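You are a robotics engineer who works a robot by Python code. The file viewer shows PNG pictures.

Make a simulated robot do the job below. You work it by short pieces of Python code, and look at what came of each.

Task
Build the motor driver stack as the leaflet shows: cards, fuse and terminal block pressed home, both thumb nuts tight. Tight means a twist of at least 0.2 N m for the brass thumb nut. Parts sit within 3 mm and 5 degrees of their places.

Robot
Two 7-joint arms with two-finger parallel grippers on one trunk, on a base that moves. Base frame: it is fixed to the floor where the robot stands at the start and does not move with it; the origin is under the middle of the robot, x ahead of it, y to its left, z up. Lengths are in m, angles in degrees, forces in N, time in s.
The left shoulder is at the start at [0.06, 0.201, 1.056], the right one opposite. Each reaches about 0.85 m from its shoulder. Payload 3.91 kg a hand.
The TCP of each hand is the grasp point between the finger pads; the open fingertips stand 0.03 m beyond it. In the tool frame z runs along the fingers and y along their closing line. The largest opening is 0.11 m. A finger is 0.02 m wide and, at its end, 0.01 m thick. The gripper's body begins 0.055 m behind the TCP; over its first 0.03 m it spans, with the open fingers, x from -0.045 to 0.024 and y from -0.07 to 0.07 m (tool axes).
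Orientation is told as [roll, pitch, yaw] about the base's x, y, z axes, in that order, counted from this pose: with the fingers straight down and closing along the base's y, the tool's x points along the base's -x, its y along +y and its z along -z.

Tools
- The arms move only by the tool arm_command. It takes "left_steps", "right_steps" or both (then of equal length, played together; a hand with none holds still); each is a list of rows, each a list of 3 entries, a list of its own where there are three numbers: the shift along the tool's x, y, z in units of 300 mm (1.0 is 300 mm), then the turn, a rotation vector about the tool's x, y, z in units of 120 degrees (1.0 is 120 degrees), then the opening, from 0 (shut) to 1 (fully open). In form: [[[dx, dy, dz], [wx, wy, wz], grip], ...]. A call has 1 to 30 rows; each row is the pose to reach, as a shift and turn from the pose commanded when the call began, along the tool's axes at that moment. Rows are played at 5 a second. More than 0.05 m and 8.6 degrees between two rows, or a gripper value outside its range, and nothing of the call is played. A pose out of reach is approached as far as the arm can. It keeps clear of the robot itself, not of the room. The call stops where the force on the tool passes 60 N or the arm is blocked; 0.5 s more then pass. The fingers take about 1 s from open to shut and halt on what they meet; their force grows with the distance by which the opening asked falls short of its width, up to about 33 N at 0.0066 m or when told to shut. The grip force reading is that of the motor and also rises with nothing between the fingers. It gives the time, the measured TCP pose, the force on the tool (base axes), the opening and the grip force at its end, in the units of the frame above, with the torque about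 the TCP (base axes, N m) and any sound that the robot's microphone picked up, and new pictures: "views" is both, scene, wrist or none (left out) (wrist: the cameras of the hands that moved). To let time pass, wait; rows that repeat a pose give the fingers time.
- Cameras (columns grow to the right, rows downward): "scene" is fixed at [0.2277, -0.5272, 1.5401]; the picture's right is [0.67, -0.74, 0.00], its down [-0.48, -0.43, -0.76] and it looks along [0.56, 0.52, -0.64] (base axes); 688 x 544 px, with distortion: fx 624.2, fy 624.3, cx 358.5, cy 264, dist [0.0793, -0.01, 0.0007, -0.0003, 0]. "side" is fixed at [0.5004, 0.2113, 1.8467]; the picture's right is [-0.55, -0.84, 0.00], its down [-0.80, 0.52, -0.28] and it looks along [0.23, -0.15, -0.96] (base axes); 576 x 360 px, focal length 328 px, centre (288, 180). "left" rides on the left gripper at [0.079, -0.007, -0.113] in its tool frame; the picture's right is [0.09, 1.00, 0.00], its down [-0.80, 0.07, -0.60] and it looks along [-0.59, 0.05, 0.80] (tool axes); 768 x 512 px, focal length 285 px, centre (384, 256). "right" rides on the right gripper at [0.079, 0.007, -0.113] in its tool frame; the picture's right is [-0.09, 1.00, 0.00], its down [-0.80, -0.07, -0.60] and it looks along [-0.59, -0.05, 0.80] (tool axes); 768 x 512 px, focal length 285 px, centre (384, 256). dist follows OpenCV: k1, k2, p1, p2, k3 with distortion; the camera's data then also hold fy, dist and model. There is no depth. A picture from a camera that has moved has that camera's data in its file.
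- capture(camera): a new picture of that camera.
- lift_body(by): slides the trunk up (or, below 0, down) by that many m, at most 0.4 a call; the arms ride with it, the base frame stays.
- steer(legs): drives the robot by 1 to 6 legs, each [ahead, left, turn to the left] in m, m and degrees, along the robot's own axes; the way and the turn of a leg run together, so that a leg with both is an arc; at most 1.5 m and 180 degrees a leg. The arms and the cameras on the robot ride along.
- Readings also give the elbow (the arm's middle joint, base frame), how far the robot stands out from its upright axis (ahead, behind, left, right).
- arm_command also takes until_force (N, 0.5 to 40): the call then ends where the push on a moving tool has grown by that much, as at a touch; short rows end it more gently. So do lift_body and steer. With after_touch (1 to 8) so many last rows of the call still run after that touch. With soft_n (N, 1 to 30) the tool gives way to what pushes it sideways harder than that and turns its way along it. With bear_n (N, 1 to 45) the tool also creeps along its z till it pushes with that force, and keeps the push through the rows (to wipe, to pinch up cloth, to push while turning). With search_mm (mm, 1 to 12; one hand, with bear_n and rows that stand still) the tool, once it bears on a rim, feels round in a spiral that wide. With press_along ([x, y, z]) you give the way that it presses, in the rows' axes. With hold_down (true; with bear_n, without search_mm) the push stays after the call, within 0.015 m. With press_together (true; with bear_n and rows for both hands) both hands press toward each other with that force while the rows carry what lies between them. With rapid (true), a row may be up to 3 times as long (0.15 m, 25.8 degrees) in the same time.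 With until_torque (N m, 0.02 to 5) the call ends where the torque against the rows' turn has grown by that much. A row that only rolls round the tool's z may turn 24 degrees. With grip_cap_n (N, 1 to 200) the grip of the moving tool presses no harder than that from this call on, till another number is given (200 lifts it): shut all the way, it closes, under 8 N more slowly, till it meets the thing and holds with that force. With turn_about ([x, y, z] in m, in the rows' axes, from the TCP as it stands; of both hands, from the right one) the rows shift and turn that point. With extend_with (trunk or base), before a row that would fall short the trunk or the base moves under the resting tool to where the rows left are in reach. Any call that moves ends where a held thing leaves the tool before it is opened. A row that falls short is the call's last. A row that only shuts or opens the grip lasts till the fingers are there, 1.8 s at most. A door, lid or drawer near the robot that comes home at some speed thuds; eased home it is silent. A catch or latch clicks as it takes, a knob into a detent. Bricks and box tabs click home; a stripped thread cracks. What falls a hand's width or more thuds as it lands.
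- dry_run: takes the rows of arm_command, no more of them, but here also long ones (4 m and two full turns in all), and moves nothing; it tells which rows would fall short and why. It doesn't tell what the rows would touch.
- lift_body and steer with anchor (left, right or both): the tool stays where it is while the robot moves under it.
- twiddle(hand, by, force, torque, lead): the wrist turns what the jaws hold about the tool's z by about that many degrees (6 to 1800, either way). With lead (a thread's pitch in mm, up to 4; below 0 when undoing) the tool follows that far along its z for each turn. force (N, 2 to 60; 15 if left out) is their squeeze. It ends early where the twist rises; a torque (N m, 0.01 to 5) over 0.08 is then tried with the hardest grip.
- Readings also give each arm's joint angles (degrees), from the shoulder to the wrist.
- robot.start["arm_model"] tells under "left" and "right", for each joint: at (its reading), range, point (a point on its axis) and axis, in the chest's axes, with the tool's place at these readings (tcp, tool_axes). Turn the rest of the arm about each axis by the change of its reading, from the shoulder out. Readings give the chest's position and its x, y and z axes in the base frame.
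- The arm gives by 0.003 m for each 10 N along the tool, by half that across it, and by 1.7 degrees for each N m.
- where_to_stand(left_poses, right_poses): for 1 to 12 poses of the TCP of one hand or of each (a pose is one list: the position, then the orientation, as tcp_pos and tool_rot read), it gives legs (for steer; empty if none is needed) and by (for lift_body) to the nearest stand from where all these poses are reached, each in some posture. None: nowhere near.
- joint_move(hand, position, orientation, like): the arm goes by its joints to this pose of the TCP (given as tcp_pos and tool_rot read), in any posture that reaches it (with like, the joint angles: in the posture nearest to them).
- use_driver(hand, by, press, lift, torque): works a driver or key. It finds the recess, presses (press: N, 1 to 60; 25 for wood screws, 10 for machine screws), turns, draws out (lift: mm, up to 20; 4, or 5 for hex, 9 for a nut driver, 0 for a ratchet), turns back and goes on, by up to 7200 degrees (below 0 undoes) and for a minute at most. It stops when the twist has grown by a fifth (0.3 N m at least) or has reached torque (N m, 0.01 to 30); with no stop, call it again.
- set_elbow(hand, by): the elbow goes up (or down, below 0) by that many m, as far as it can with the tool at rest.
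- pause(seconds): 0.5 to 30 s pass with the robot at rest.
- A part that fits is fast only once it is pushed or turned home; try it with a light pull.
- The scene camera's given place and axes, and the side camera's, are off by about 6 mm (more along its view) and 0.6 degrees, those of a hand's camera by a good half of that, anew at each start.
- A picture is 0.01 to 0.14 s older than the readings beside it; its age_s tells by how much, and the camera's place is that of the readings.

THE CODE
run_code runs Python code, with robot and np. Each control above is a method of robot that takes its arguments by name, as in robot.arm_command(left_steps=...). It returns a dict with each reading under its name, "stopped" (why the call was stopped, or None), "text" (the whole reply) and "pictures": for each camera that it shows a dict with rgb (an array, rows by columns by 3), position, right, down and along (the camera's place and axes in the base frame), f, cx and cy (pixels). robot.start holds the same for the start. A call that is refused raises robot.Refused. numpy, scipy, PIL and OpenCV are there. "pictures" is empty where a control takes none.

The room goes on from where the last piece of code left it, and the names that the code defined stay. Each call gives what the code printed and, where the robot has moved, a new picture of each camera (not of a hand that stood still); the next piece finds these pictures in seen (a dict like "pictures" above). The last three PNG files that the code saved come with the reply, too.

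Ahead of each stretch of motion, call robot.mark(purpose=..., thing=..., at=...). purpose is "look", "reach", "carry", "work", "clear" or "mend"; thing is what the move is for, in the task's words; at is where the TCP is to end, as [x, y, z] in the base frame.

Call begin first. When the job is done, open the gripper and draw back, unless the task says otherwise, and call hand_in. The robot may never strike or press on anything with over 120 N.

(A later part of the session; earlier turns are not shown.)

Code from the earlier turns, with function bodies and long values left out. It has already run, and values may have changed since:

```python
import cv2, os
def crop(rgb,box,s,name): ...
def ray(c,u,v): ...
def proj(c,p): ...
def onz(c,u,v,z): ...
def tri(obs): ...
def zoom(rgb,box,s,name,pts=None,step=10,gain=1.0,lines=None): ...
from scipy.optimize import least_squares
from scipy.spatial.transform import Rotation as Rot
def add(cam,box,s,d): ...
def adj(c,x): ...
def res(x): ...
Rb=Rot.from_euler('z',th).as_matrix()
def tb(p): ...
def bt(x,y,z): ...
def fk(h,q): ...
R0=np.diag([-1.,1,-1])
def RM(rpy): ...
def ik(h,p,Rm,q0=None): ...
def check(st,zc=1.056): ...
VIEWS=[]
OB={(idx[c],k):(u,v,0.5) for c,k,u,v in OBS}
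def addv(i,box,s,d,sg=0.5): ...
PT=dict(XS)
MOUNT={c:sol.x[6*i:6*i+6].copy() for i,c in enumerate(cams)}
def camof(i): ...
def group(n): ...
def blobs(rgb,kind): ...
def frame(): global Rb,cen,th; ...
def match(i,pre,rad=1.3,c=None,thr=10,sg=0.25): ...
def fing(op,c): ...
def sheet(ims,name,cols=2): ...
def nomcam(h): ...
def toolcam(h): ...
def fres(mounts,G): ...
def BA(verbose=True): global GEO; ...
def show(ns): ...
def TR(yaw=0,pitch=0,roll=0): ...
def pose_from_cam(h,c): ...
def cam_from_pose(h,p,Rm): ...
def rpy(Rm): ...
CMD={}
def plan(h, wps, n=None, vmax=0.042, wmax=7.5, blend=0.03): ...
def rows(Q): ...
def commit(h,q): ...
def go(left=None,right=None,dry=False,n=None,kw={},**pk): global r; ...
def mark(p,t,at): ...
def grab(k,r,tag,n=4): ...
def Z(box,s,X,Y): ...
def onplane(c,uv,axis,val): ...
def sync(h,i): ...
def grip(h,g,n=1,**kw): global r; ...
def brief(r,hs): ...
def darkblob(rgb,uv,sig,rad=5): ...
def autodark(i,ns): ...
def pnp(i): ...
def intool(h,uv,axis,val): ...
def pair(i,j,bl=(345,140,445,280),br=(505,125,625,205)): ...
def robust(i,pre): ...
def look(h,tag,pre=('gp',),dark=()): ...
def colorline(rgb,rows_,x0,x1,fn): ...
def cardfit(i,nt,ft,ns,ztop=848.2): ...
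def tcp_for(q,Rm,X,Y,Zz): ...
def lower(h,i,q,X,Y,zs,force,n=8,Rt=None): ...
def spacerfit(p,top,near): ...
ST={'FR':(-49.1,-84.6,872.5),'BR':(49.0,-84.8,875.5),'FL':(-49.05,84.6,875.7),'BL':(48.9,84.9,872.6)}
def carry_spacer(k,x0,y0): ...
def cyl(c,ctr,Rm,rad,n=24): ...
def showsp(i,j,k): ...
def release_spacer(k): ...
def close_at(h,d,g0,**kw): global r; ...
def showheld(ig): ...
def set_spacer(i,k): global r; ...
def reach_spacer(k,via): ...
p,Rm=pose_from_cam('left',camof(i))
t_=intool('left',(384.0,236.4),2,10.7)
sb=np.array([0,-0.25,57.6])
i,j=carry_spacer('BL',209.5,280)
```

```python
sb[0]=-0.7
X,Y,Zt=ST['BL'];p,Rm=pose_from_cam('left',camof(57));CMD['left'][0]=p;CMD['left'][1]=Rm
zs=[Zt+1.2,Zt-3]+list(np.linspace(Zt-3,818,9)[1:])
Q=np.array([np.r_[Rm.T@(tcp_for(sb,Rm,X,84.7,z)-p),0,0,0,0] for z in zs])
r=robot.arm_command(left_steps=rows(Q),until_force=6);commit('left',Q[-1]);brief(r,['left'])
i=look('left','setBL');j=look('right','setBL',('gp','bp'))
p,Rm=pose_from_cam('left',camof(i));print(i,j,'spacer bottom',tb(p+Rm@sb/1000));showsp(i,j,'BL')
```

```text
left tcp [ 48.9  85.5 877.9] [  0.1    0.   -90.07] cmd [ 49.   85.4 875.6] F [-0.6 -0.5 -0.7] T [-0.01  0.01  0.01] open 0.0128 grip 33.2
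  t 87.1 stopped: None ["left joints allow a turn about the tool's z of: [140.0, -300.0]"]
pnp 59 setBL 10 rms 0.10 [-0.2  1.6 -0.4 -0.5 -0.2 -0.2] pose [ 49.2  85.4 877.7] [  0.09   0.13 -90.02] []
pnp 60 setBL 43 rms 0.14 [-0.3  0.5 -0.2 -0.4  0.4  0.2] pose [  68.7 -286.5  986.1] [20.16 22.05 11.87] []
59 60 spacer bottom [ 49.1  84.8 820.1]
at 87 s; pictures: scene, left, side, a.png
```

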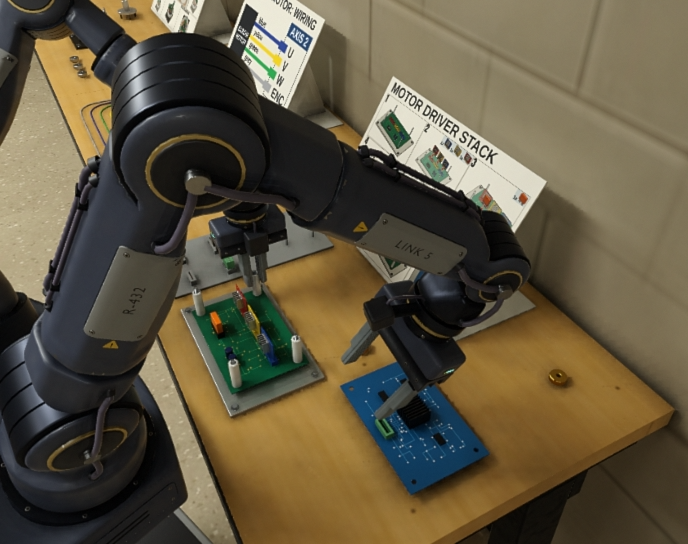

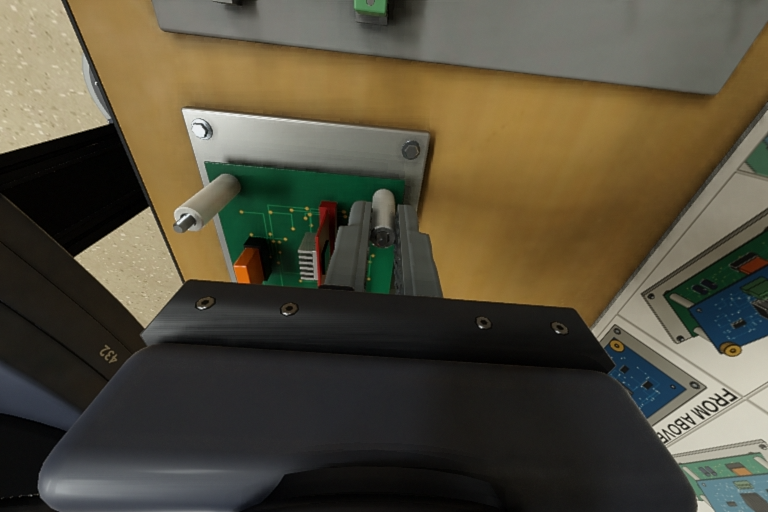

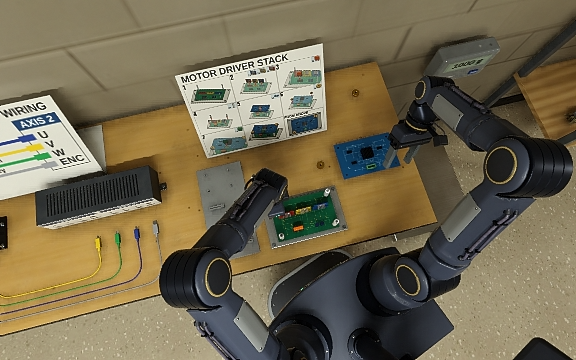

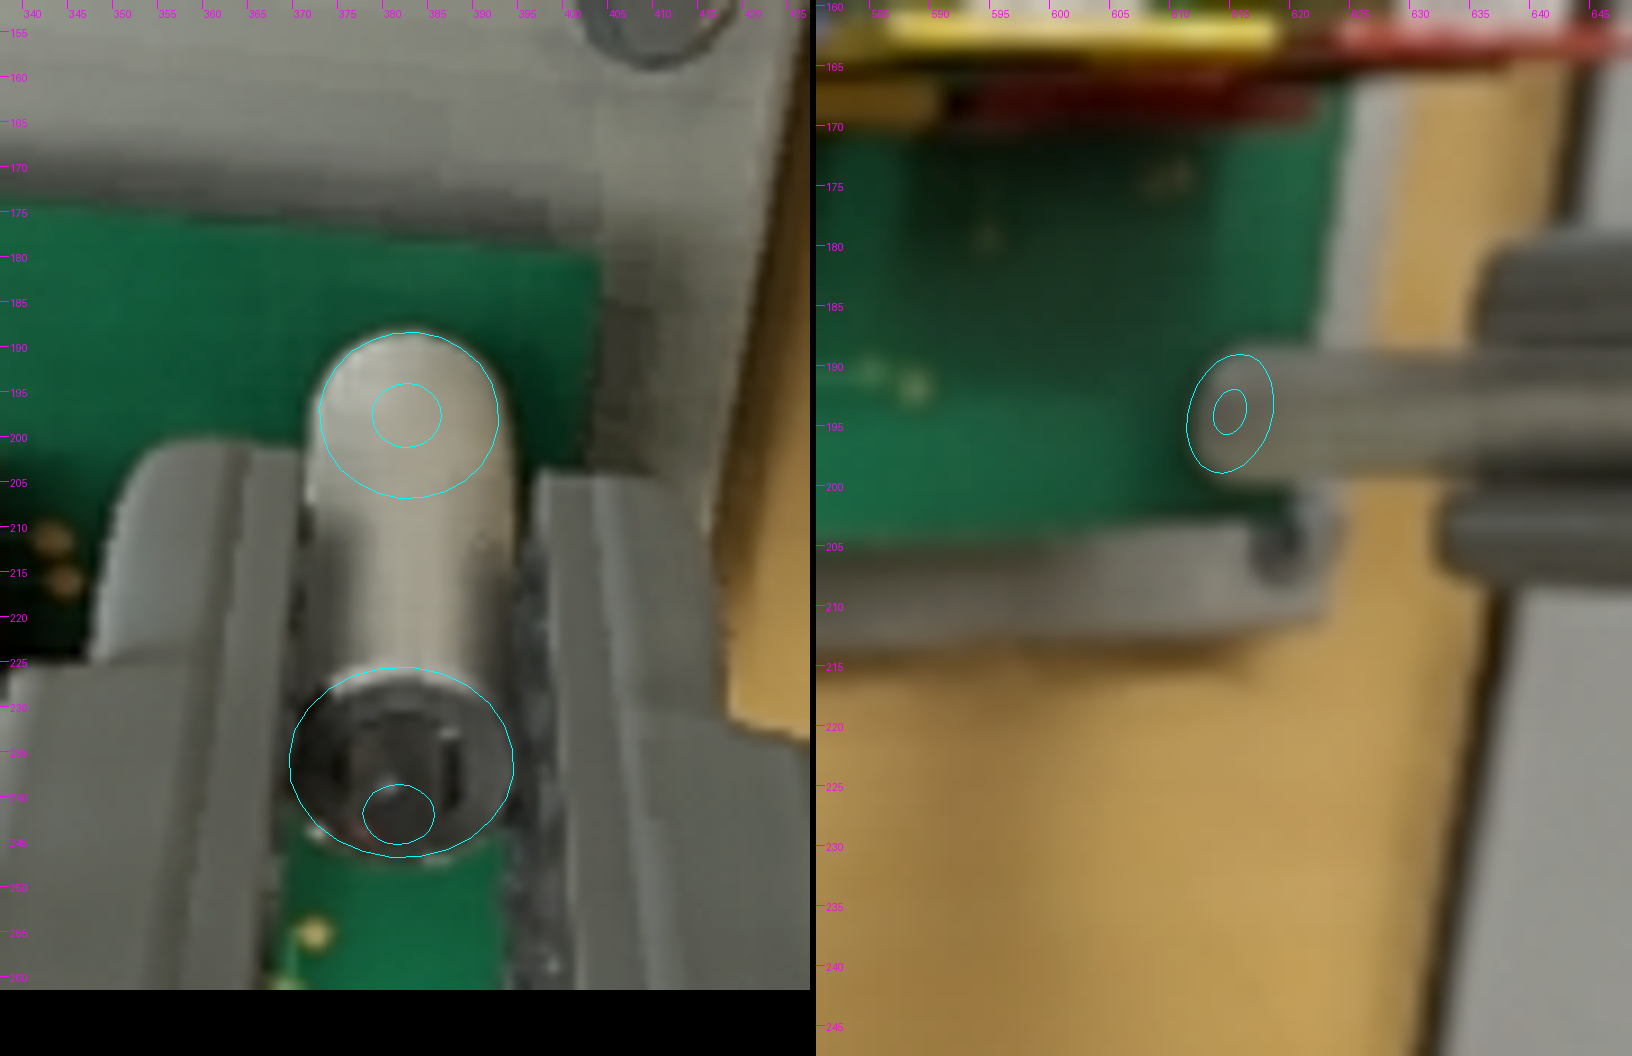

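```python
HS={}
for k,a,b_ in[('FR',(474,487),(400,480)),('FL',(635,511),(336,383)),('BL',(657,654),(437,345)),('BR',(503,618),(505,437))]:
    p,e=tri([(camof(3),*Z((90,85),6,*a)),(camof(4),*Z((330,325),5,*b_))]);HS[k]=p;print(k,tb(p),e)
for k,a,b_,c_ in[('FR',(480,298),(279,558),(580,328)),('FL',(637,325),(224,469),(730,322)),('BL',(644,398),(263,456),(732,383)),('BR',(490,363),(322,538),(583,399))]:
    p,e=tri([(camof(3),*Z((90,85),6,*a)),(camof(4),*Z((330,325),5,*b_)),(camof(7),*Z((240,180),5,*c_))]);print('sock',k,tb(p),e)
show(['hFL','hFR','hBL','hBR','bFL','bFR','bBL','bBR'])
j=60;sync('right',j);CMD['right'][2]=0.6
parkL=(bt(50,275,975),TR(-12,18,-22),0.38)
c=cam_from_pose('left',*parkL[:2]);print(np.round(proj(c,[bt(*ST[k]) for k in ST]+[PT['tmC']])))
go(left=[(bt(49,85,922),TR(-90),0.25),(bt(49,150,950),TR(-70,4,-5),0.3),parkL],right=[(bt(144,-254.6,930),TR(0),0.5),(bt(144,-254.6,895),TR(0),0.46)],dry=True)
```

```text
FR [ 132.6 -271.5  836.4] [array([ 0. , -0.5]), array([ 0.4, -0.3])]
FL [ 131.2 -237.4  838.3] [array([-0.1,  1. ]), array([-0.7,  0.6])]
BL [ 165.4 -238.1  836.4] [array([-0.,  0.]), array([-0.,  0.])]
BR [ 165.6 -272.4  834.5] [array([-0. ,  0.1]), array([-0.1,  0. ])]
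sock FR [  95.  -270.4  824.6] [array([-0.2, -0.6]), array([0. , 0.1]), array([0.4, 0.6])]
sock FL [  94.9 -238.9  824.8] [array([-0.1,  1.1]), array([-0.6,  0.6]), array([ 0.1, -0.2])]
sock BL [ 108.5 -239.2  824.6] [array([ 0.1, -0.6]), array([ 0.2, -0.5]), array([-0.4,  0.3])]
sock BR [ 108.9 -270.6  824.8] [array([-0. , -0.3]), array([ 0.4, -0.1]), array([ 0.2, -0.1])]
hFL [  95.5 -169.9  816. ]; hFR [  95.8 -339.7  816. ]; hBL [ 193.5 -170.1  816. ]; hBR [ 193.5 -339.9  816. ]; bFL [  82.5 -156.9  815.9]; bFR [  83.  -352.5  815.9]; bBL [ 206.3 -156.5  815.9]; bBR [ 206.3 -352.9  816. ]
sync right true [  68.7 -286.5  986.1] [20.16 22.05 11.87] cmd was [  68.7 -285.8  985. ] [20.   22.   11.97]
[[112. 113.]
 [129. 202.]
 [226. 101.]
 [241. 208.]
 [351. 195.]]
15 every row is in reach
at 87 s; pictures: scene, side
```

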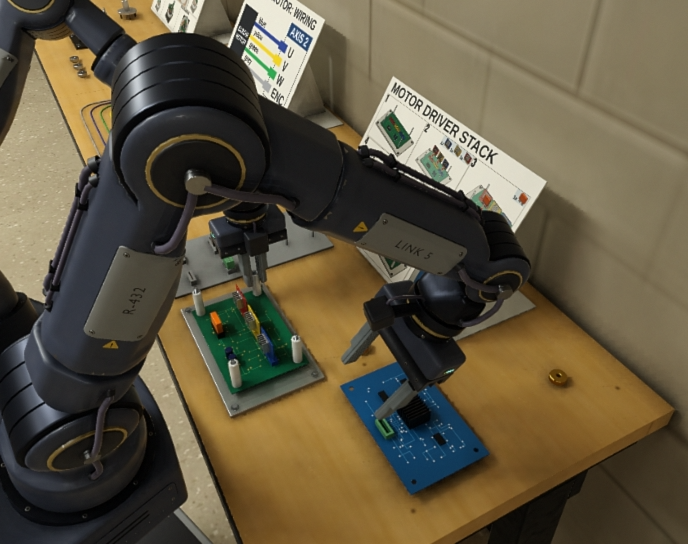

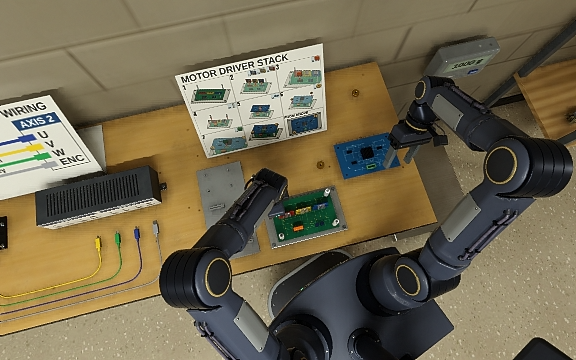

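```python
release_spacer('BL')
mark('reach','blue board',bt(146.5,-254.9,851))
go(left=[(bt(49,85,922),TR(-90),0.25),(bt(49,150,950),TR(-70,4,-5),0.3),parkL],right=[(bt(146.5,-254.9,900),TR(0),0.48),(bt(146.5,-254.9,851),TR(0),0.46)])
j=look('right','atBoard',('bp',));i=look('left','parkL');print(j,i)
zoom(VIEWS[j]['rgb'],(190,100,580,310),4,'a.png',gain=1.5,pts=proj(camof(j),[PT[k] for k in PT]+list(HS.values())))
zoom(VIEWS[i]['rgb'],(90,80,290,240),6,'b.png',gain=1.2,pts=proj(camof(i),[bt(*ST[k]) for k in ST]))
```

```text
left tcp [ 49.1  87.3 875.5] [  0.     0.   -90.07] cmd [ 49.   85.4 875.6] F [0.5 0.4 0.4] T [-0.03  0.01  0.  ] open 0.0269 grip 0.1
  t 88.2 stopped: None ["left joints allow a turn about the tool's z of: [140.0, -300.0]"]
pnp 61 relBL 10 rms 0.09 [-0.3 -0.6  0.   0.2  0.  -0.1] pose [ 49.7  85.6 875.3] [ -0.     0.09 -89.98] []
sync left true [ 49.7  85.6 875.3] [ -0.     0.09 -89.98] cmd was [ 49.   85.4 875.6] [  0.16   0.01 -90.03]
left tcp [ 48.8 276.1 975.8] [-22.1   18.1  -12.07] cmd [ 50. 275. 975.] F [-0.2 -0.1 -0.5] T [-0.02  0.02  0.01] open 0.0409 grip 0.0
right tcp [ 145.  -253.5  850. ] [-0.1  -0.1   0.03] cmd [ 146.5 -254.9  851. ] F [-0.3 -0.5  0.6] T [ 0.01  0.   -0.04] open 0.0512 grip 0.1
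  t 91.7 stopped: None ["left joints allow a turn about the tool's z of: [180.0, -230.0]", "right joints allow a turn about the tool's z of: [230.0, -210.0]"]
pnp 62 atBoard 22 rms 0.35 [-0.7 -0.7 -1.2  0.4  0.3 -1.4] pose [ 146.  -253.7  850.5] [-0.07 -0.06  0.08] [('bp21', [-0.8, -0.9])]
pnp 63 parkL 27 rms 0.17 [-0.6  0.6 -0.7 -0.3 -0.8 -0.6] pose [ 50.  275.8 976.2] [-22.22  17.93 -12.02] []
62 63
at 92 s; pictures: scene, right, left, side, a.png, b.png
```

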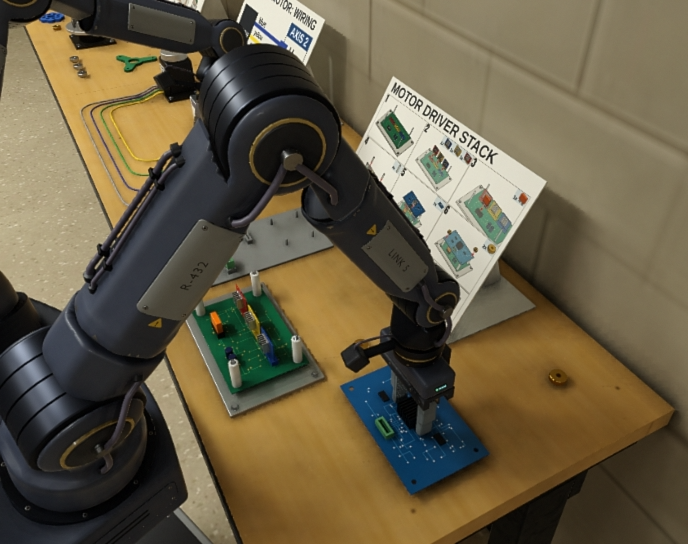

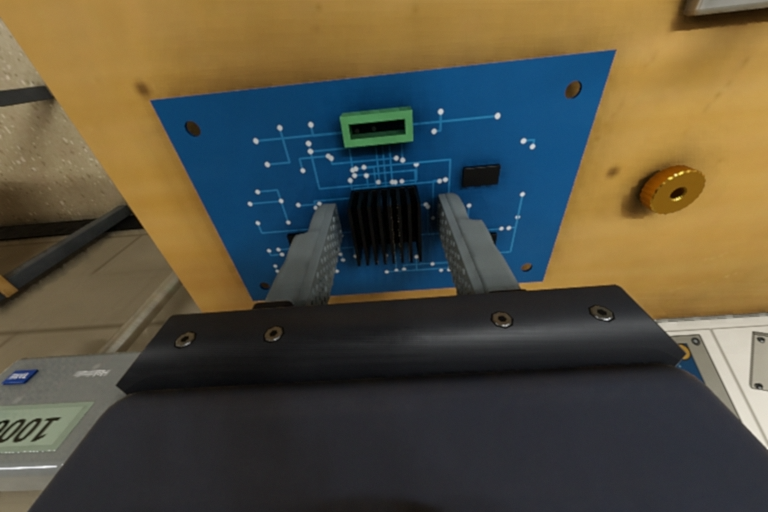

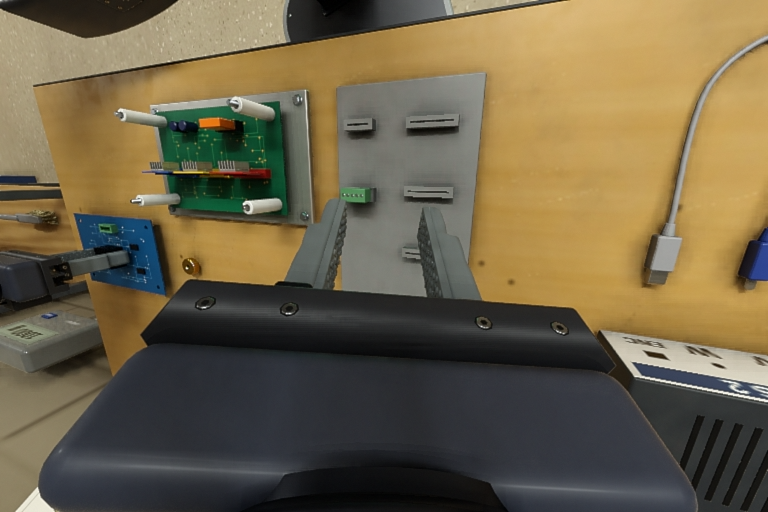

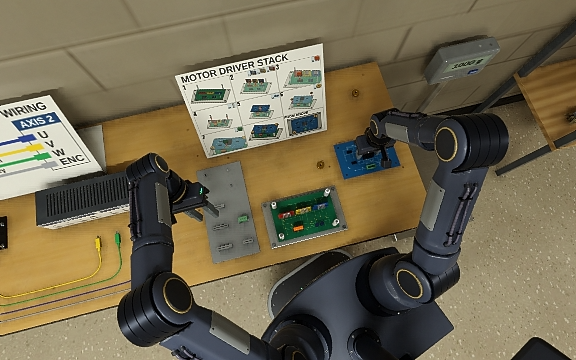

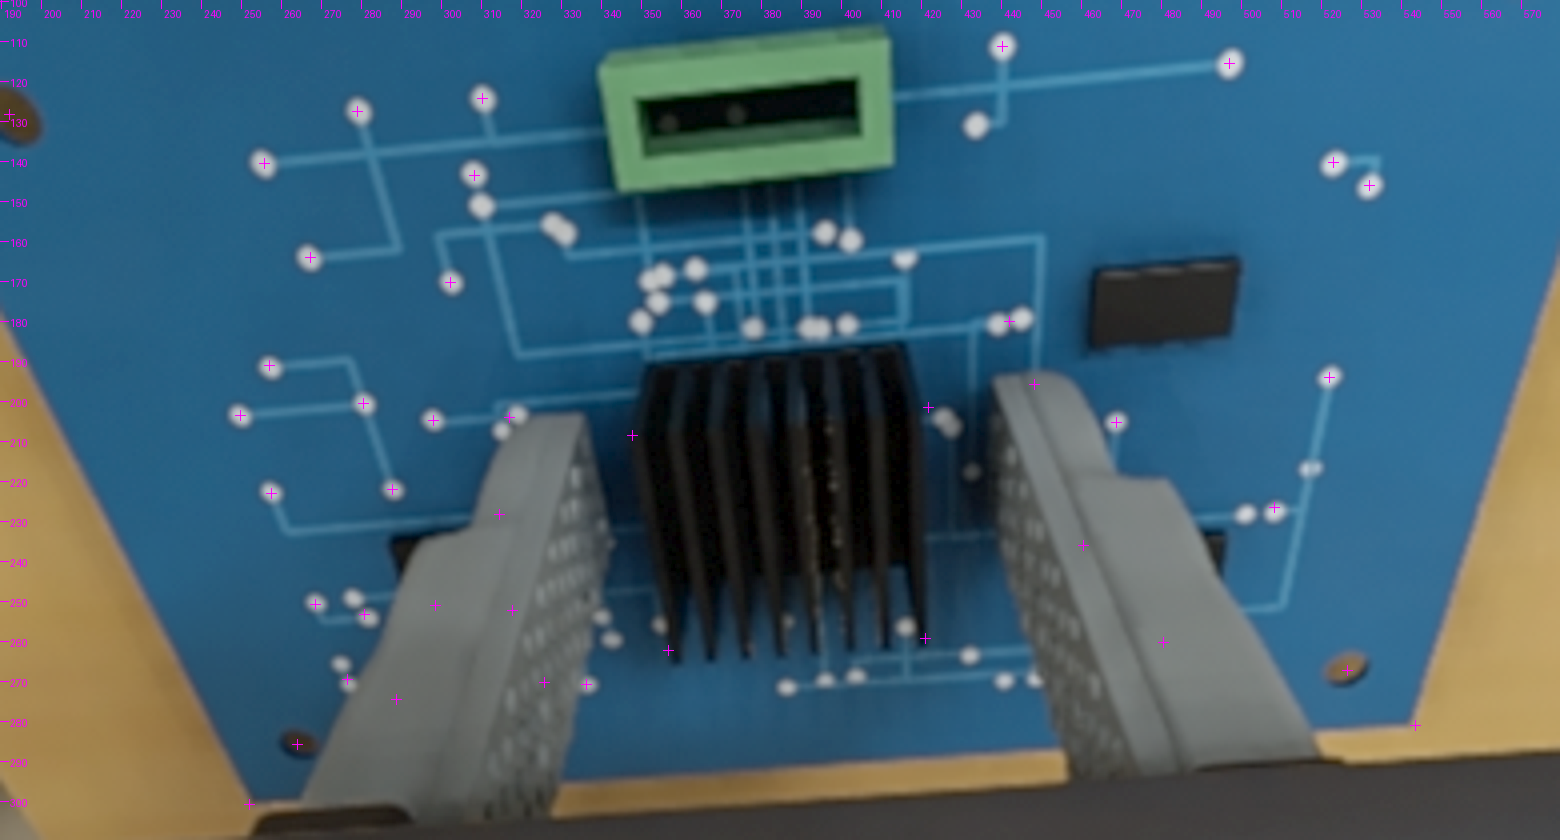

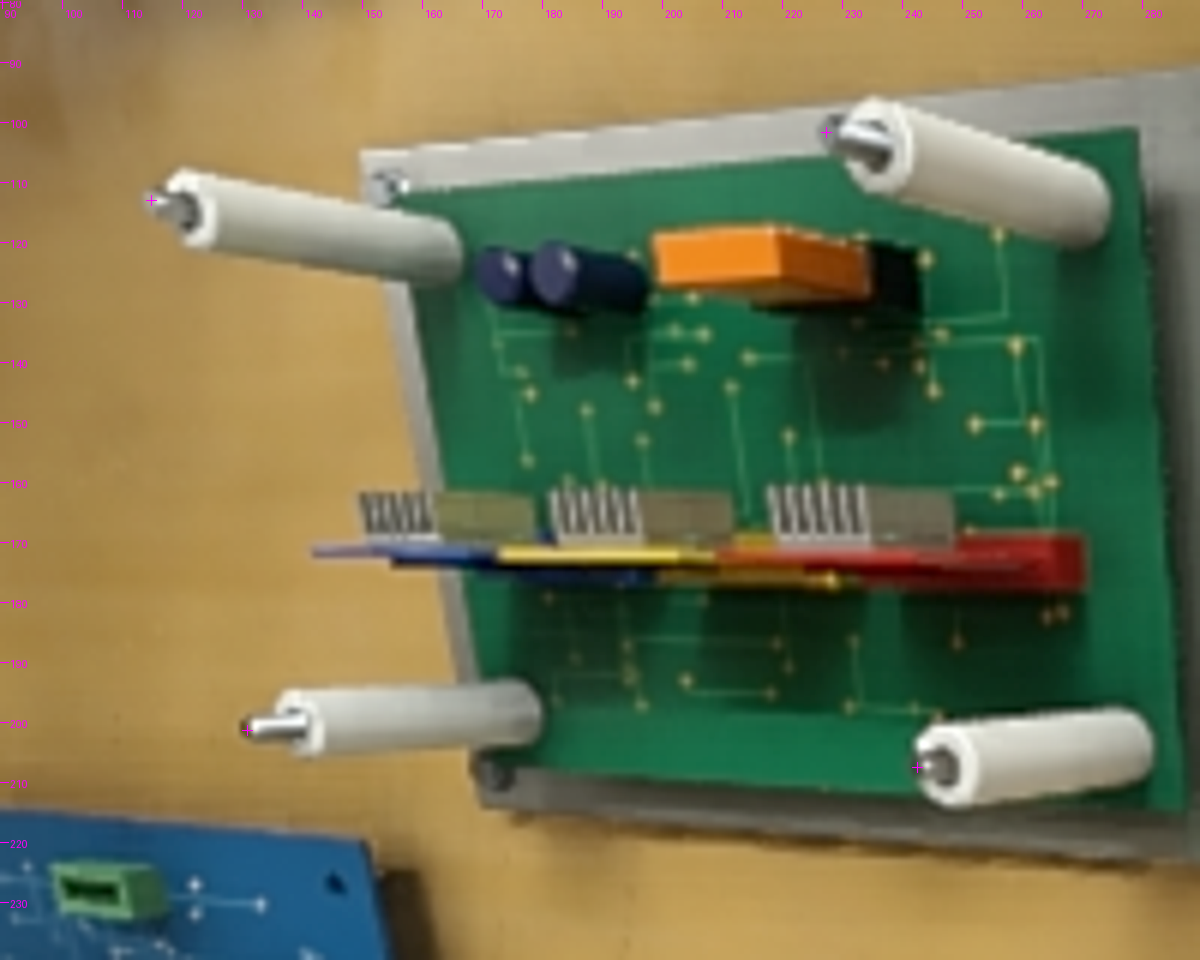

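```python
v=VIEWS[62];pts=proj(camof(62),[PT[k] for k in PT])
sheet([zoom(v['rgb'],(x-22,y-22,x+22,y+22),8,None,gain=1.4,step=5,pts=pts) for x,y in[(192,128),(573,89),(265,286),(527,267),(152,101),(616,51),(143,89),(612,171)]],'a.png',4)
sheet([zoom(v['rgb'],(330,95,425,160),8,None,gain=1.2,step=5),zoom(v['rgb'],(625,155,720,225),8,None,gain=1.2,step=5,pts=pts)],'b.png')
```

```text
at 92 s; pictures: a.png, b.png
```

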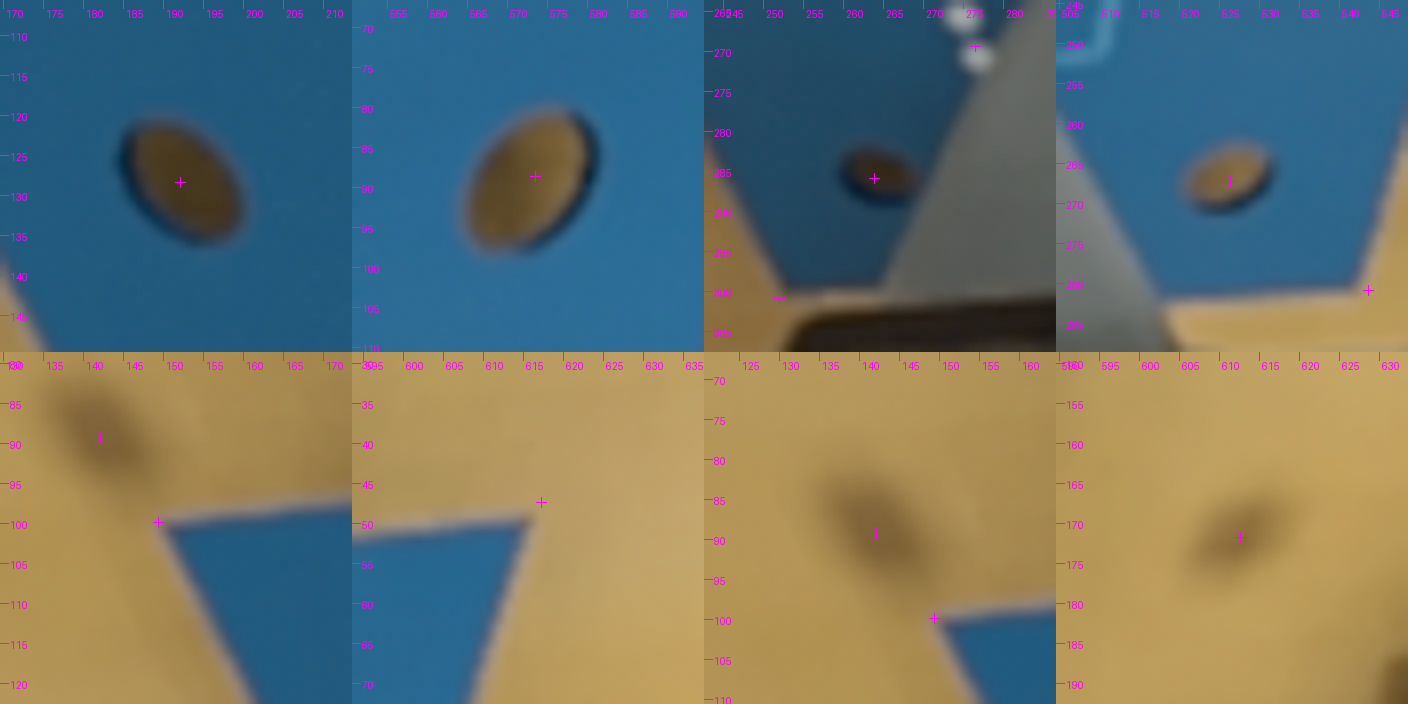

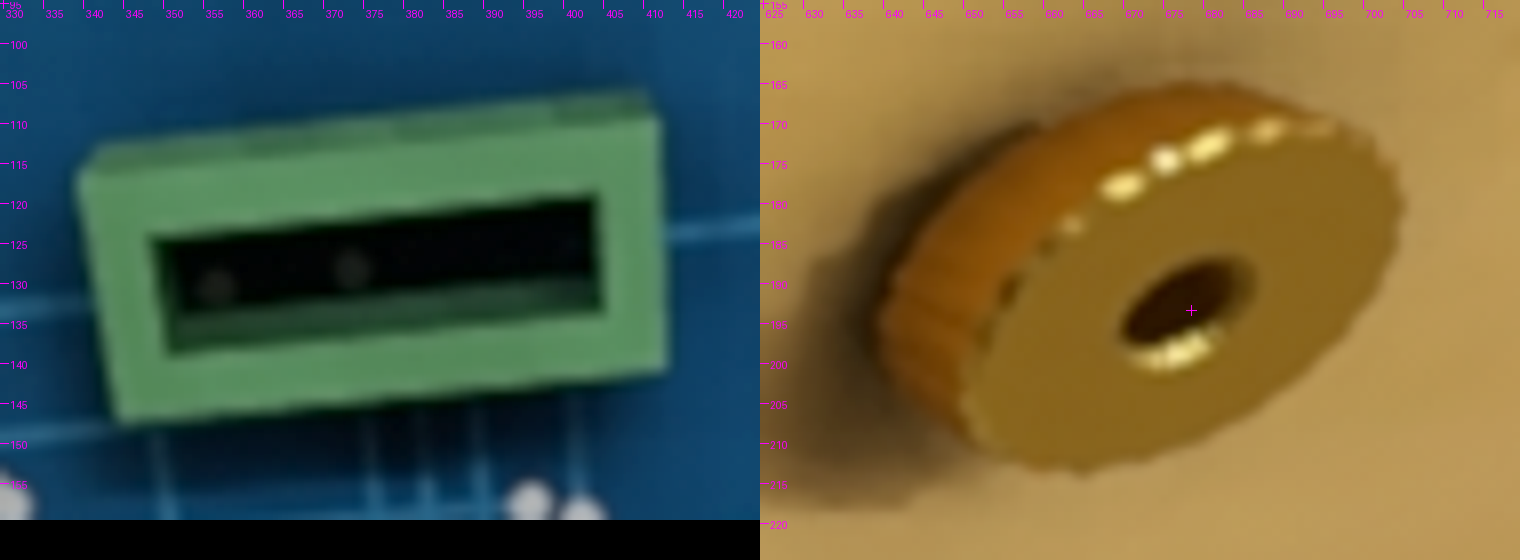

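```python
for (x,y),n_,k,q in[((192,128),0,'hFR',(180,182)),((573,89),1,'hFL',(531,181)),((265,286),2,'hBR',(878,177)),((527,267),3,'hBL',(1228,179)),((152,101),0,'bFR',(159,523-352)),((616,51),1,'bFL',(534,516-352)),((143,89),2,'dot6',(874,531-352)),((612,171),3,'dot',(1238,538-352)),((265,286),2,'bBR',(783,293)),((527,267),3,'bBL',(1358,290))]:
    addv(62,(x-22,y-22),8,{k:(q[0]-352*n_,q[1])},0.3)
addv(62,(625,155),8,dict(nut1=(1187-760,313)),0.4)
# rebuild the blue pads from this close view
for k in[k for k in PT if k.startswith('bp')]:
    q=tb(PT[k]);uv=proj(camof(62),PT[k])[0]
    if (62,k) not in OB and uv[1]<290 or k=='bp21':
        for i in range(len(VIEWS)): OB.pop((i,k),None)
        PT.pop(k)
B=VIEWS[62]['B'];c=camof(62);have=proj(c,[PT[k] for k in PT if k.startswith('bp')]);m=100
g=VIEWS[62]['rgb'].astype(float)
for u,v_,s in B:
    q=tb(onz(c,u,v_,PT['hFL'][2]));px=g[int(round(v_)),int(round(u))]
    if s>20 and px.min()>140 and abs(q[0]-144)<48 and abs(q[1]+255)<78 and v_<280 and np.hypot(*(have-[u,v_]).T).min()>3 and np.sum((np.hypot(B[:,0]-u,B[:,1]-v_)<7.5)&(B[:,2]>20))==1 and not(335<u<415 and v_<150):
        PT['bp%d'%m]=onz(c,u,v_,PT['hFL'][2]);m+=1
print(m-100)
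def subpix(i,pre):
    # centroid of the pad's bright patch
    g=VIEWS[i]['rgb'][...,0].astype(float);c=camof(i)
    for (ii,k) in[a for a in OB if a[0]==i and a[1].startswith(pre)]:
        u,v_,sg=OB[(ii,k)];R_=1.25*1.6e-3*285/((PT[k]-c['position'])@c['along'])+1.2;R_=max(R_,2.2);n=int(R_+3);x,y=int(round(u)),int(round(v_))
        if min(x,y)<n+1 or x>766-n or y>510-n: continue
        yy,xx=np.mgrid[y-n:y+n+1,x-n:x+n+1];w=g[y-n:y+n+1,x-n:x+n+1];d=np.hypot(xx-u,yy-v_)
        bg=np.median(w[d>R_]);ww=np.clip(w-bg-0.3*(w[d<=R_].max()-bg),0,None)*(d<=R_)
        if ww.sum()>0: OB[(ii,k)]=((ww*xx).sum()/ww.sum(),(ww*yy).sum()/ww.sum(),sg)
for i in(62,3,4,7): match(i,'bp',1.2)
subpix(62,'bp')
BA(False);frame();show(['hFL','hFR','hBL','hBR','bFL','bFR','bBL','bBR','nut1','nut2','stFL','stFR','stBL','stBR']);p,Rm=pnp(62)
c=camof(62);zs=PT['hFL'][2]*1000+8.7
print('socket',[onplane(c,Z((330,95),8,*q),2,zs) for q in[(149,236),(598,192),(605,313),(168,355),(76,175),(661,118),(668,371),(117,424)]])
print('hs',[onplane(c,Z((190,100),4,*q),2,PT['hFL'][2]*1000) for q in[(647,366),(907,343)]])
print('nut',[onplane(c,Z((625,155),8,q[0]-760,q[1]),2,PT['nut1'][2]*1000) for q in[(1404,210),(960,400),(1070,474),(1330,128),(1130,183),(1250,420)]])
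```

```text
11
scene [ 0.7  0.6 -6.1  8.4  0.7  1. ] [1.2 1.2 1.1 1.1 1.2 0.8]
side [ 0.2  1.6 -2.7 -3.6  3.5  2.3] [3.  3.2 1.6 3.  2.7 1.2]
left [  0.8   1.3  -1.7   4.1  -0.4 -11.1] [0.1 0.4 0.6 0.7 0.6 0.5]
right [-2.1  0.9  9.2  2.  -0.6  5.6] [0.1 0.4 0.6 0.7 0.5 0.5]
{'b': 816.2, 'card': 848.0, 'dot': 800.0, 'fu': 830.8, 'fz': 838.0, 'g': 820.2, 'nut': 813.1, 'p': 806.5, 'slot': 828.9, 'sp': 852.8, 't': 805.2, 'tm': 832.2}
GEO [  0.9   9.5  29.1  23.  -64.7  25.4  46.2] finger res 0.77 [ 0.6 -0.5 -0.9 -0.3]
yaw -19.028456817231106 [0.6197 0.069  0.8202]
hFL [  95.8 -170.2  816.2]; hFR [  95.9 -340.   816.2]; hBL [ 193.6 -170.3  816.2]; hBR [ 193.8 -340.1  816.2]; bFL [  83.  -157.1  816.1]; bFR [  83.1 -352.8  816.1]; bBL [ 206.5 -157.3  816.1]; bBR [ 206.2 -352.9  816.1]; nut1 [151.9 -97.3 813.1]; nut2 [ 382.4 -292.9  813.1]; stFL [-49.1  84.8 876. ]; stFR [-49.2 -84.6 872.7]; stBL [ 48.9  85.1 872.8]; stBR [ 48.9 -84.9 875.1]
pnp 62 atBoard 43 rms 0.13 [-0.6 -0.7 -1.  -0.1  0.1 -1.6] pose [ 146.1 -253.9  850.4] [-0.09 -0.08  0.08] []
socket [array([  99. , -267.1,  824.9]), array([  99. , -243. ,  824.9]), array([ 105.1, -243. ,  824.9]), array([ 105.1, -267. ,  824.9]), array([  95.7, -270.4,  824.9]), array([  95.8, -239.6,  824.9]), array([ 108.4, -239.6,  824.9]), array([ 108.5, -270.5,  824.9])]
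hs [array([ 133. , -272. ,  816.2]), array([ 133. , -237.9,  816.2])]
nut [array([145.7, -86.8, 813.1]), array([ 157.3, -109.5,  813.1]), array([164. , -99.1, 813.1]), array([139.4, -94.7, 813.1]), array([ 142.1, -105.6,  813.1]), array([160.7, -88.7, 813.1])]
at 92 s; pictures: none, as the robot has not moved
```

```python
BC=np.mean([PT[k] for k in['hFL','hFR','hBL','hBR']],0)
e=PT['hFL']-PT['hFR']+PT['hBL']-PT['hBR'];RBb=Rot.from_euler('z',np.arctan2(-e[0],e[1])).as_matrix();print('board yaw',rpy(RBb@R0))
BM={k:RBb.T@(PT[k]-BC) for k in PT if k.startswith('bp') or k in['hFL','hFR','hBL','hBR','bFL','bFR','bBL','bBR']}
SOCK=RBb.T@(bt(102.05,-255.03,824.9)-BC);print(SOCK*1000)
sync('right',62)
close_at('right',[0,-1.1,0],0.42)
def boardpose(i,T0,c=None):
    # pose (position, rotation) of the blue board from its pads, in the frame of camera c
    v=VIEWS[i];c=c or camof(i)
    if 'B' not in v: v['B']=blobs(v['rgb'],'g')
    B=v['B'];B=B[B[:,2]>12];ks=[k for k in BM if k.startswith('bp')];M=np.array([BM[k] for k in ks]);t,Rr=T0
    from scipy.spatial import cKDTree
    T=cKDTree(B[:,:2]);best=(-1,0)
    for dx in np.arange(-3,3.1,.5):
        for dy in np.arange(-3,3.1,.5):
            for dz in(-2,-1,0,1,2):
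                o=np.array([dx,dy,dz])/1000;s=np.exp(-T.query(proj(c,t+o+M@Rr.T))[0]**2/2).sum()
                if s>best[0]: best=(s,o)
    t=t+best[1]
    for rad in(2.5,1.2):
        d,jx=T.query(proj(c,t+M@Rr.T));ok=d<rad;U=B[jx[ok],:2]
        f=lambda x:np.r_[(proj(c,t+x[:3]/1000+M[ok]@(Rot.from_rotvec(x[3:]/1000).as_matrix()@Rr).T)-U).ravel()/0.2,x[3:]/10]
        s=least_squares(f,np.zeros(6),loss='soft_l1');t=t+s.x[:3]/1000;Rr=Rot.from_rotvec(s.x[3:]/1000).as_matrix()@Rr
    print('board pads',ok.sum(),'rms %.2f'%(0.2*np.sqrt((s.fun[:-3]**2).mean())));return t,Rr
grab('right',r,'gripBoard');ig=len(VIEWS)-1
p,Rm=CMD['right'][:2]
tB,RB=boardpose(ig,(Rm.T@(BC-p),Rm.T@RBb),toolcam('right'));print('board in tool',tB*1000,Rot.from_matrix(R0@RB).as_euler('xyz',degrees=True))
SC=np.mean([PT['st'+k] for k in ST],0);print(tb(SC))
def tool_for_board(X,Y,Ztop,Rw=None):
    Rw=Rb if Rw is None else Rw;Rt=Rw@RB.T;return bt(X,Y,Ztop)-Rt@tB,Rt
hv,Rt=tool_for_board(-0.1,0.05,882);x,y,z=tb(hv);print(x,y,z,rpy(Rt))
mark('carry','blue board',hv-[0,0,.013])
go(right=[(bt(146,-255,915),Rt,0),(bt(115,-200,945),Rt,0),(bt(x+8,y-14,945),Rt,0),(bt(x,y,938),Rt,0),(hv,Rt,0)],blend=0.024,vmax=0.035)
grab('right',r,'hovBoard');j=len(VIEWS)-1;grab('left',r,'hovBoard');i=j+1;print(j,i)
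```

```text
board yaw [0.   0.   0.05]
[-42.6946   0.1383   8.7446]
sync right true [ 146.1 -253.9  850.4] [-0.09 -0.08  0.08] cmd was [ 146.4 -255.1  851. ] [-0.  0. -0.]
right tcp [ 146.2 -255.   850.9] [0.   0.1  0.03] cmd [ 146.1 -255.   850.4] F [ 0.3 -0.3 -0.2] T [ 0.04 -0.04  0.02] open 0.0332 grip 32.7
  t 92.7 stopped: None ["right joints allow a turn about the tool's z of: [230.0, -210.0]"]
board pads 29 rms 0.21
board in tool [ 1.0298 -0.1945 34.5686] [ 0.0554 -0.0637  0.0042]
[ -0.1   0.1 874.2]
1.0 0.3 916.6 [-0.06  0.06 -0.  ]
right tcp [  0.3  -0.4 918.2] [-0.1   0.1   0.03] cmd [  1.    0.3 916.6] F [-0.5 -0.3 -1.4] T [0. 0. 0.] open 0.0332 grip 32.8
  t 96.5 stopped: None ["right joints allow a turn about the tool's z of: [190.0, -270.0]"]
65 66
at 97 s; pictures: scene, right, side
```

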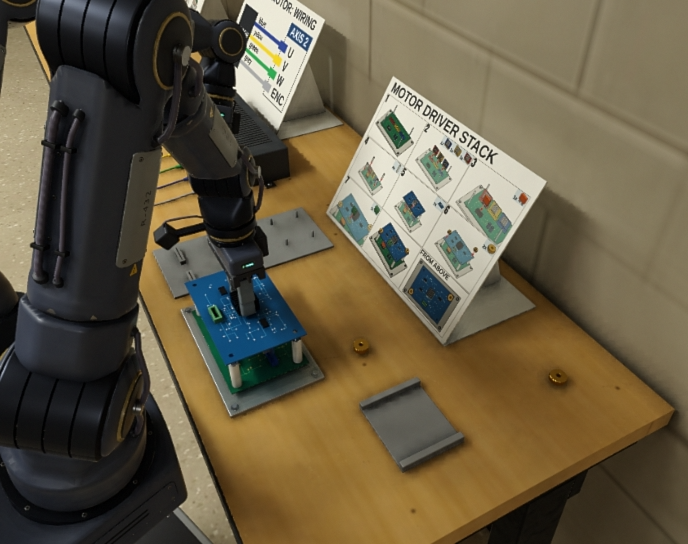

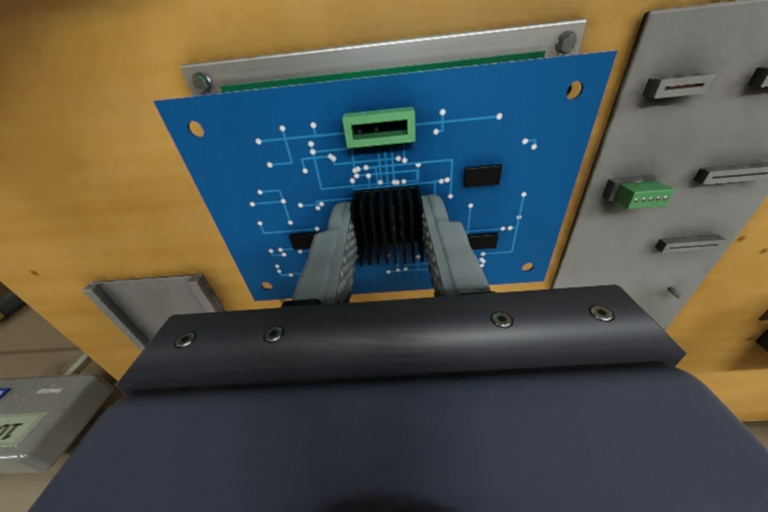

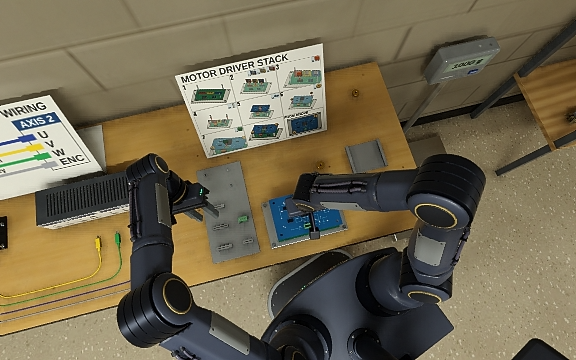

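```python
grab('scene',r,'hovBoard',8);isn=len(VIEWS)-1
print(robust(66,('gp',)),match(66,'gp',1.5));pnp(66)
sheet([zoom(VIEWS[65]['rgb'],(x-28,y-28,x+28,y+28),7,None,gain=1.2,step=5,pts=proj(camof(65),[PT[k] for k in PT if not k.startswith(('gp','bp'))])) for x,y in[(195,75),(572,32),(650,195),(650,28)]],'a.png',4)
zoom(VIEWS[66]['rgb'],(80,70,320,240),6,'b.png',gain=1.2,pts=proj(camof(66),[bt(*ST[k]) for k in ST]+[PT[k] for k in['pFL','pBL','pFR','pBR','gFL','gBL']]))
```

```text
(np.float64(7.302219674393475), array([0.0009, 0.003 , 0.0045])) 8
pnp 66 hovBoard 8 rms 0.46 [ 0.4 -0.1 -1.5 -0.2 -0.8 -0.2] pose [ 48.7 277.  976.5] [-22.22  17.88 -12.13] [('gp36', [-0.8, 1.6])]
at 97 s; pictures: a.png, b.png
```

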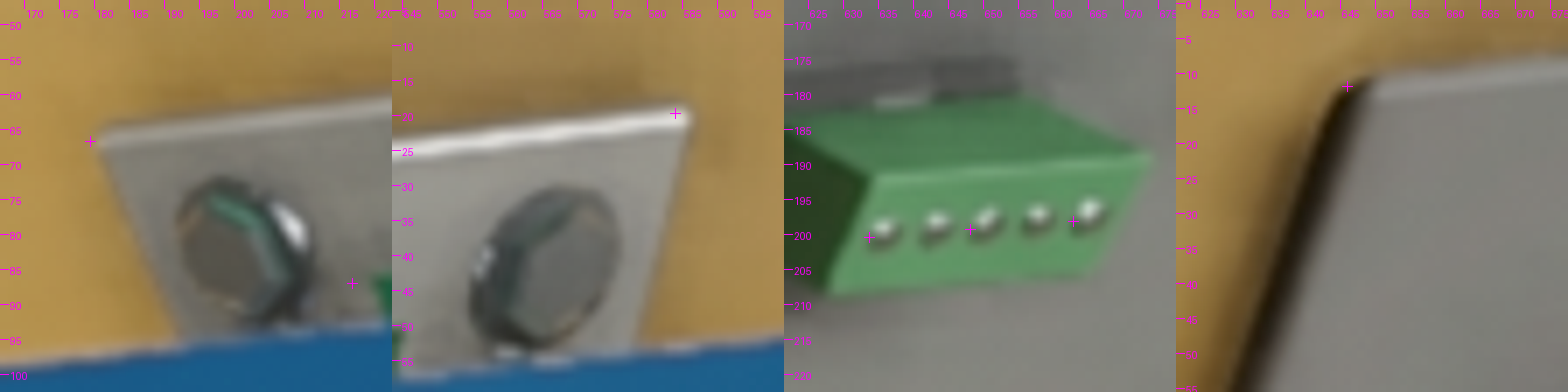

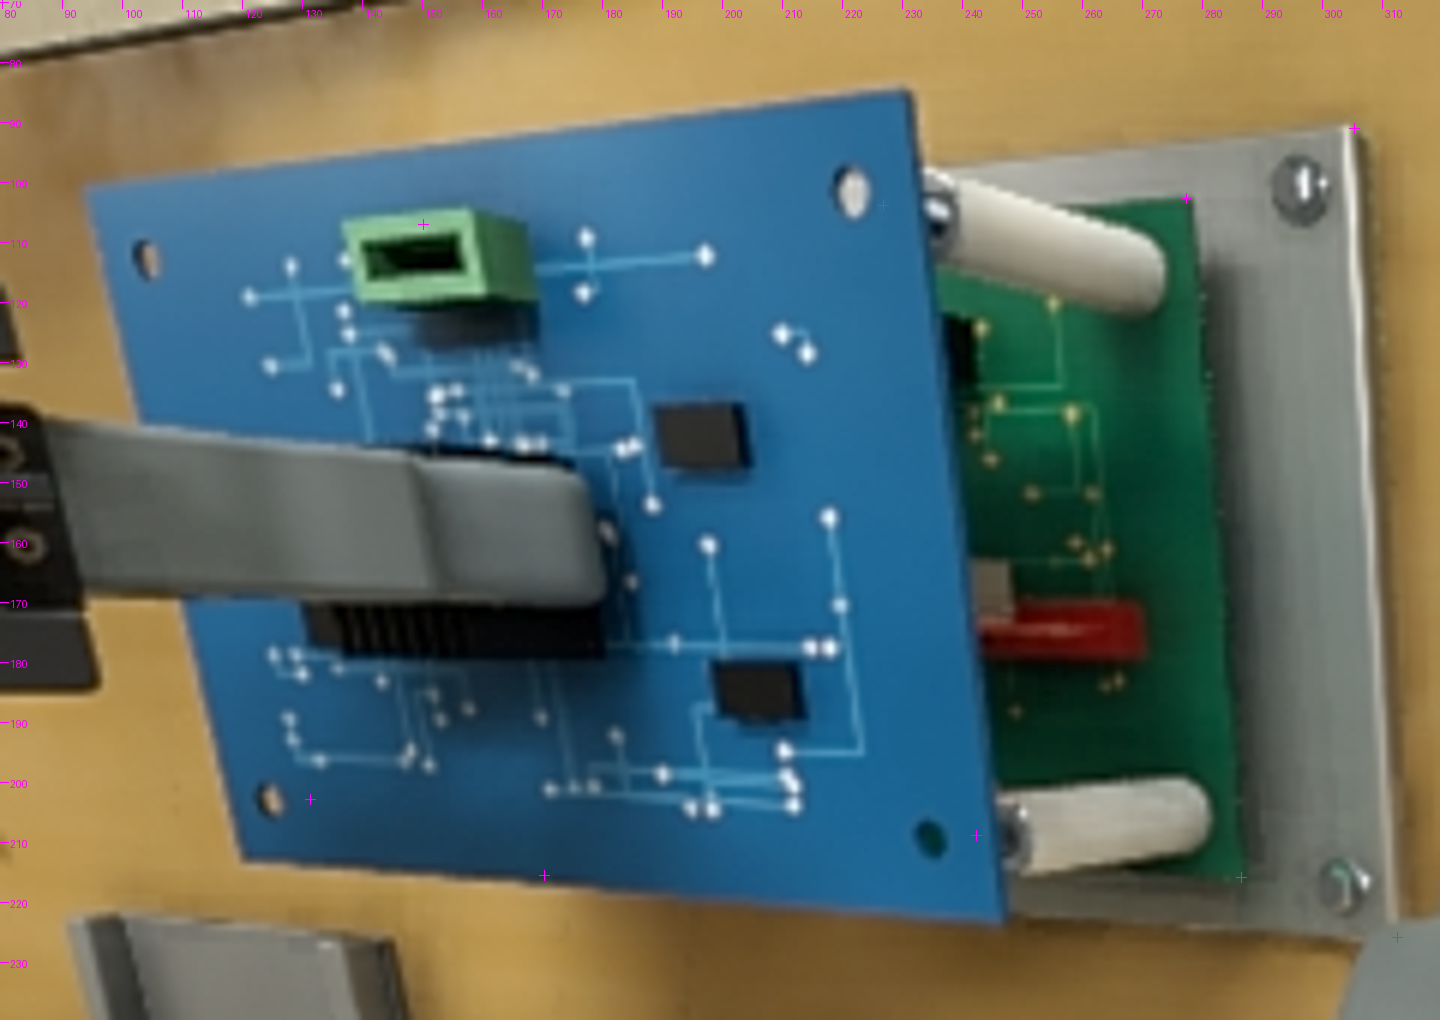

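```python
def track(i0,i1,boxes,z=0.808):
    g0=cv2.cvtColor(VIEWS[i0]['rgb'],cv2.COLOR_RGB2GRAY);g1=cv2.cvtColor(VIEWS[i1]['rgb'],cv2.COLOR_RGB2GRAY)
    m=np.zeros_like(g0)
    for x0,y0,x1,y1 in boxes: m[y0:y1,x0:x1]=255
    g1=np.clip(g1*(g0[m>0].mean()/g1[m>0].mean()),0,255).astype(np.uint8)
    P0=cv2.goodFeaturesToTrack(g0,150,0.02,5,mask=m)
    P1,st,er=cv2.calcOpticalFlowPyrLK(g0,g1,P0,None,winSize=(13,13),maxLevel=2)
    ok=(st[:,0]==1)&(er[:,0]<9);U0=P0[ok,0];U1=P1[ok,0];c0=camof(i0)
    X=np.array([onz(c0,float(u),float(v),z) for u,v in U0])
    f=lambda x:np.r_[((proj(adj(c0,x/1000),X)-U1)/0.15).ravel(),x/np.array([3,3,3,5,5,5])]
    s=least_squares(f,np.zeros(6),loss='cauchy');c1=adj(c0,s.x/1000);e=s.fun[:-6].reshape(-1,2)*.15
    v=VIEWS[i1];Rm=np.stack([v['c'][a] for a in('right','down','along')],1);U,S,Vt=np.linalg.svd(Rm);Rm=U@Vt
    v['d']=np.r_[Rm.T@(c1['position']-v['c']['position']),Rot.from_matrix(Rm.T@np.stack([c1[a] for a in('right','down','along')],1)).as_rotvec()]-MOUNT[v['cam']]
    print('track',len(X),'median err %.2f'%np.median(np.hypot(*e.T)),np.round(s.x,2))
BOXL=[(255,85,318,215),(335,65,490,196),(465,196,768,290),(490,0,768,196),(20,70,80,100),(170,250,215,278)]
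for k in[k for (i,k) in OB if i==66]: OB.pop((66,k))
track(63,66,BOXL)
addv(65,(167,47),7,dict(pFR=(97,138),gFR=(373,278)),0.6);addv(65,(544,4),7,dict(pFL=(689-392,117)),0.6)
addv(65,(622,167),7,dict(tmR=(883-784,234),tmC=(986-784,225),tmL=(1089-784,215)),0.5);addv(65,(622,0),7,dict(tFR=(1372-1176,90)),0.6)
p,Rm=pnp(65)
t2,R2=boardpose(65,(tB,RB),toolcam('right'));print('in tool',t2*1000,Rot.from_matrix(R0@R2).as_euler('xyz',degrees=True))
T0=(p+Rm@t2,Rm@R2);print('right cam',tb(T0[0]),rpy(T0[1]@R0))
for nm,k in(('left',66),('scene',67)):
    t,Rr=boardpose(k,T0);print(nm,tb(t),rpy(Rr@R0))
def boardjoint(views,T0):
    from scipy.spatial import cKDTree
    ks=[k for k in BM if k.startswith('bp')];M=np.array([BM[k] for k in ks]);t,Rr=T0;D=[]
    for i in views:
        ti,Ri=boardpose(i,T0);B=VIEWS[i]['B'];B=B[B[:,2]>12];c=camof(i);d,jx=cKDTree(B[:,:2]).query(proj(c,ti+M@Ri.T));ok=d<0.9;D.append((c,M[ok],B[jx[ok],:2]))
    f=lambda x:np.concatenate([(proj(c,t+x[:3]/1000+m@(Rot.from_rotvec(x[3:]/1000).as_matrix()@Rr).T)-U).ravel()/0.2 for c,m,U in D])
    s=least_squares(f,np.zeros(6),loss='soft_l1');t=t+s.x[:3]/1000;Rr=Rot.from_rotvec(s.x[3:]/1000).as_matrix()@Rr
    print('joint',tb(t),rpy(Rr@R0),'rms %.2f'%(0.2*np.sqrt((s.fun**2).mean())));return t,Rr
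TJ=boardjoint([66,67],T0)
```

```text
track 55 median err 0.21 [ 1.14 -2.84 -0.48 -5.01 -2.74  3.87]
pnp 65 hovBoard 7 rms 0.63 [-1.5  0.2  0.1 -0.   0.2 -0.1] pose [  0.3   0.3 917.5] [-0.05  0.09  0.08] [('pFR', [1.2, 0.1]), ('tFR', [-0.9, -1.0])]
board pads 29 rms 0.21
in tool [ 1.0222 -0.1869 34.5553] [ 0.0365 -0.0573  0.0011]
right cam [ -0.7   0.1 882.9] [-0.01  0.03  0.08]
board pads 25 rms 0.21
left [ -1.3  -0.4 882.3] [-0.17 -0.34  0.  ]
board pads 20 rms 0.16
scene [ -0.3   2.4 880.6] [ 0.18 -0.14  0.04]
board pads 25 rms 0.21
board pads 20 rms 0.16
joint [ -1.1   0.2 882.7] [-0.12 -0.35  0.07] rms 0.24
at 97 s; pictures: none, as the robot has not moved
```

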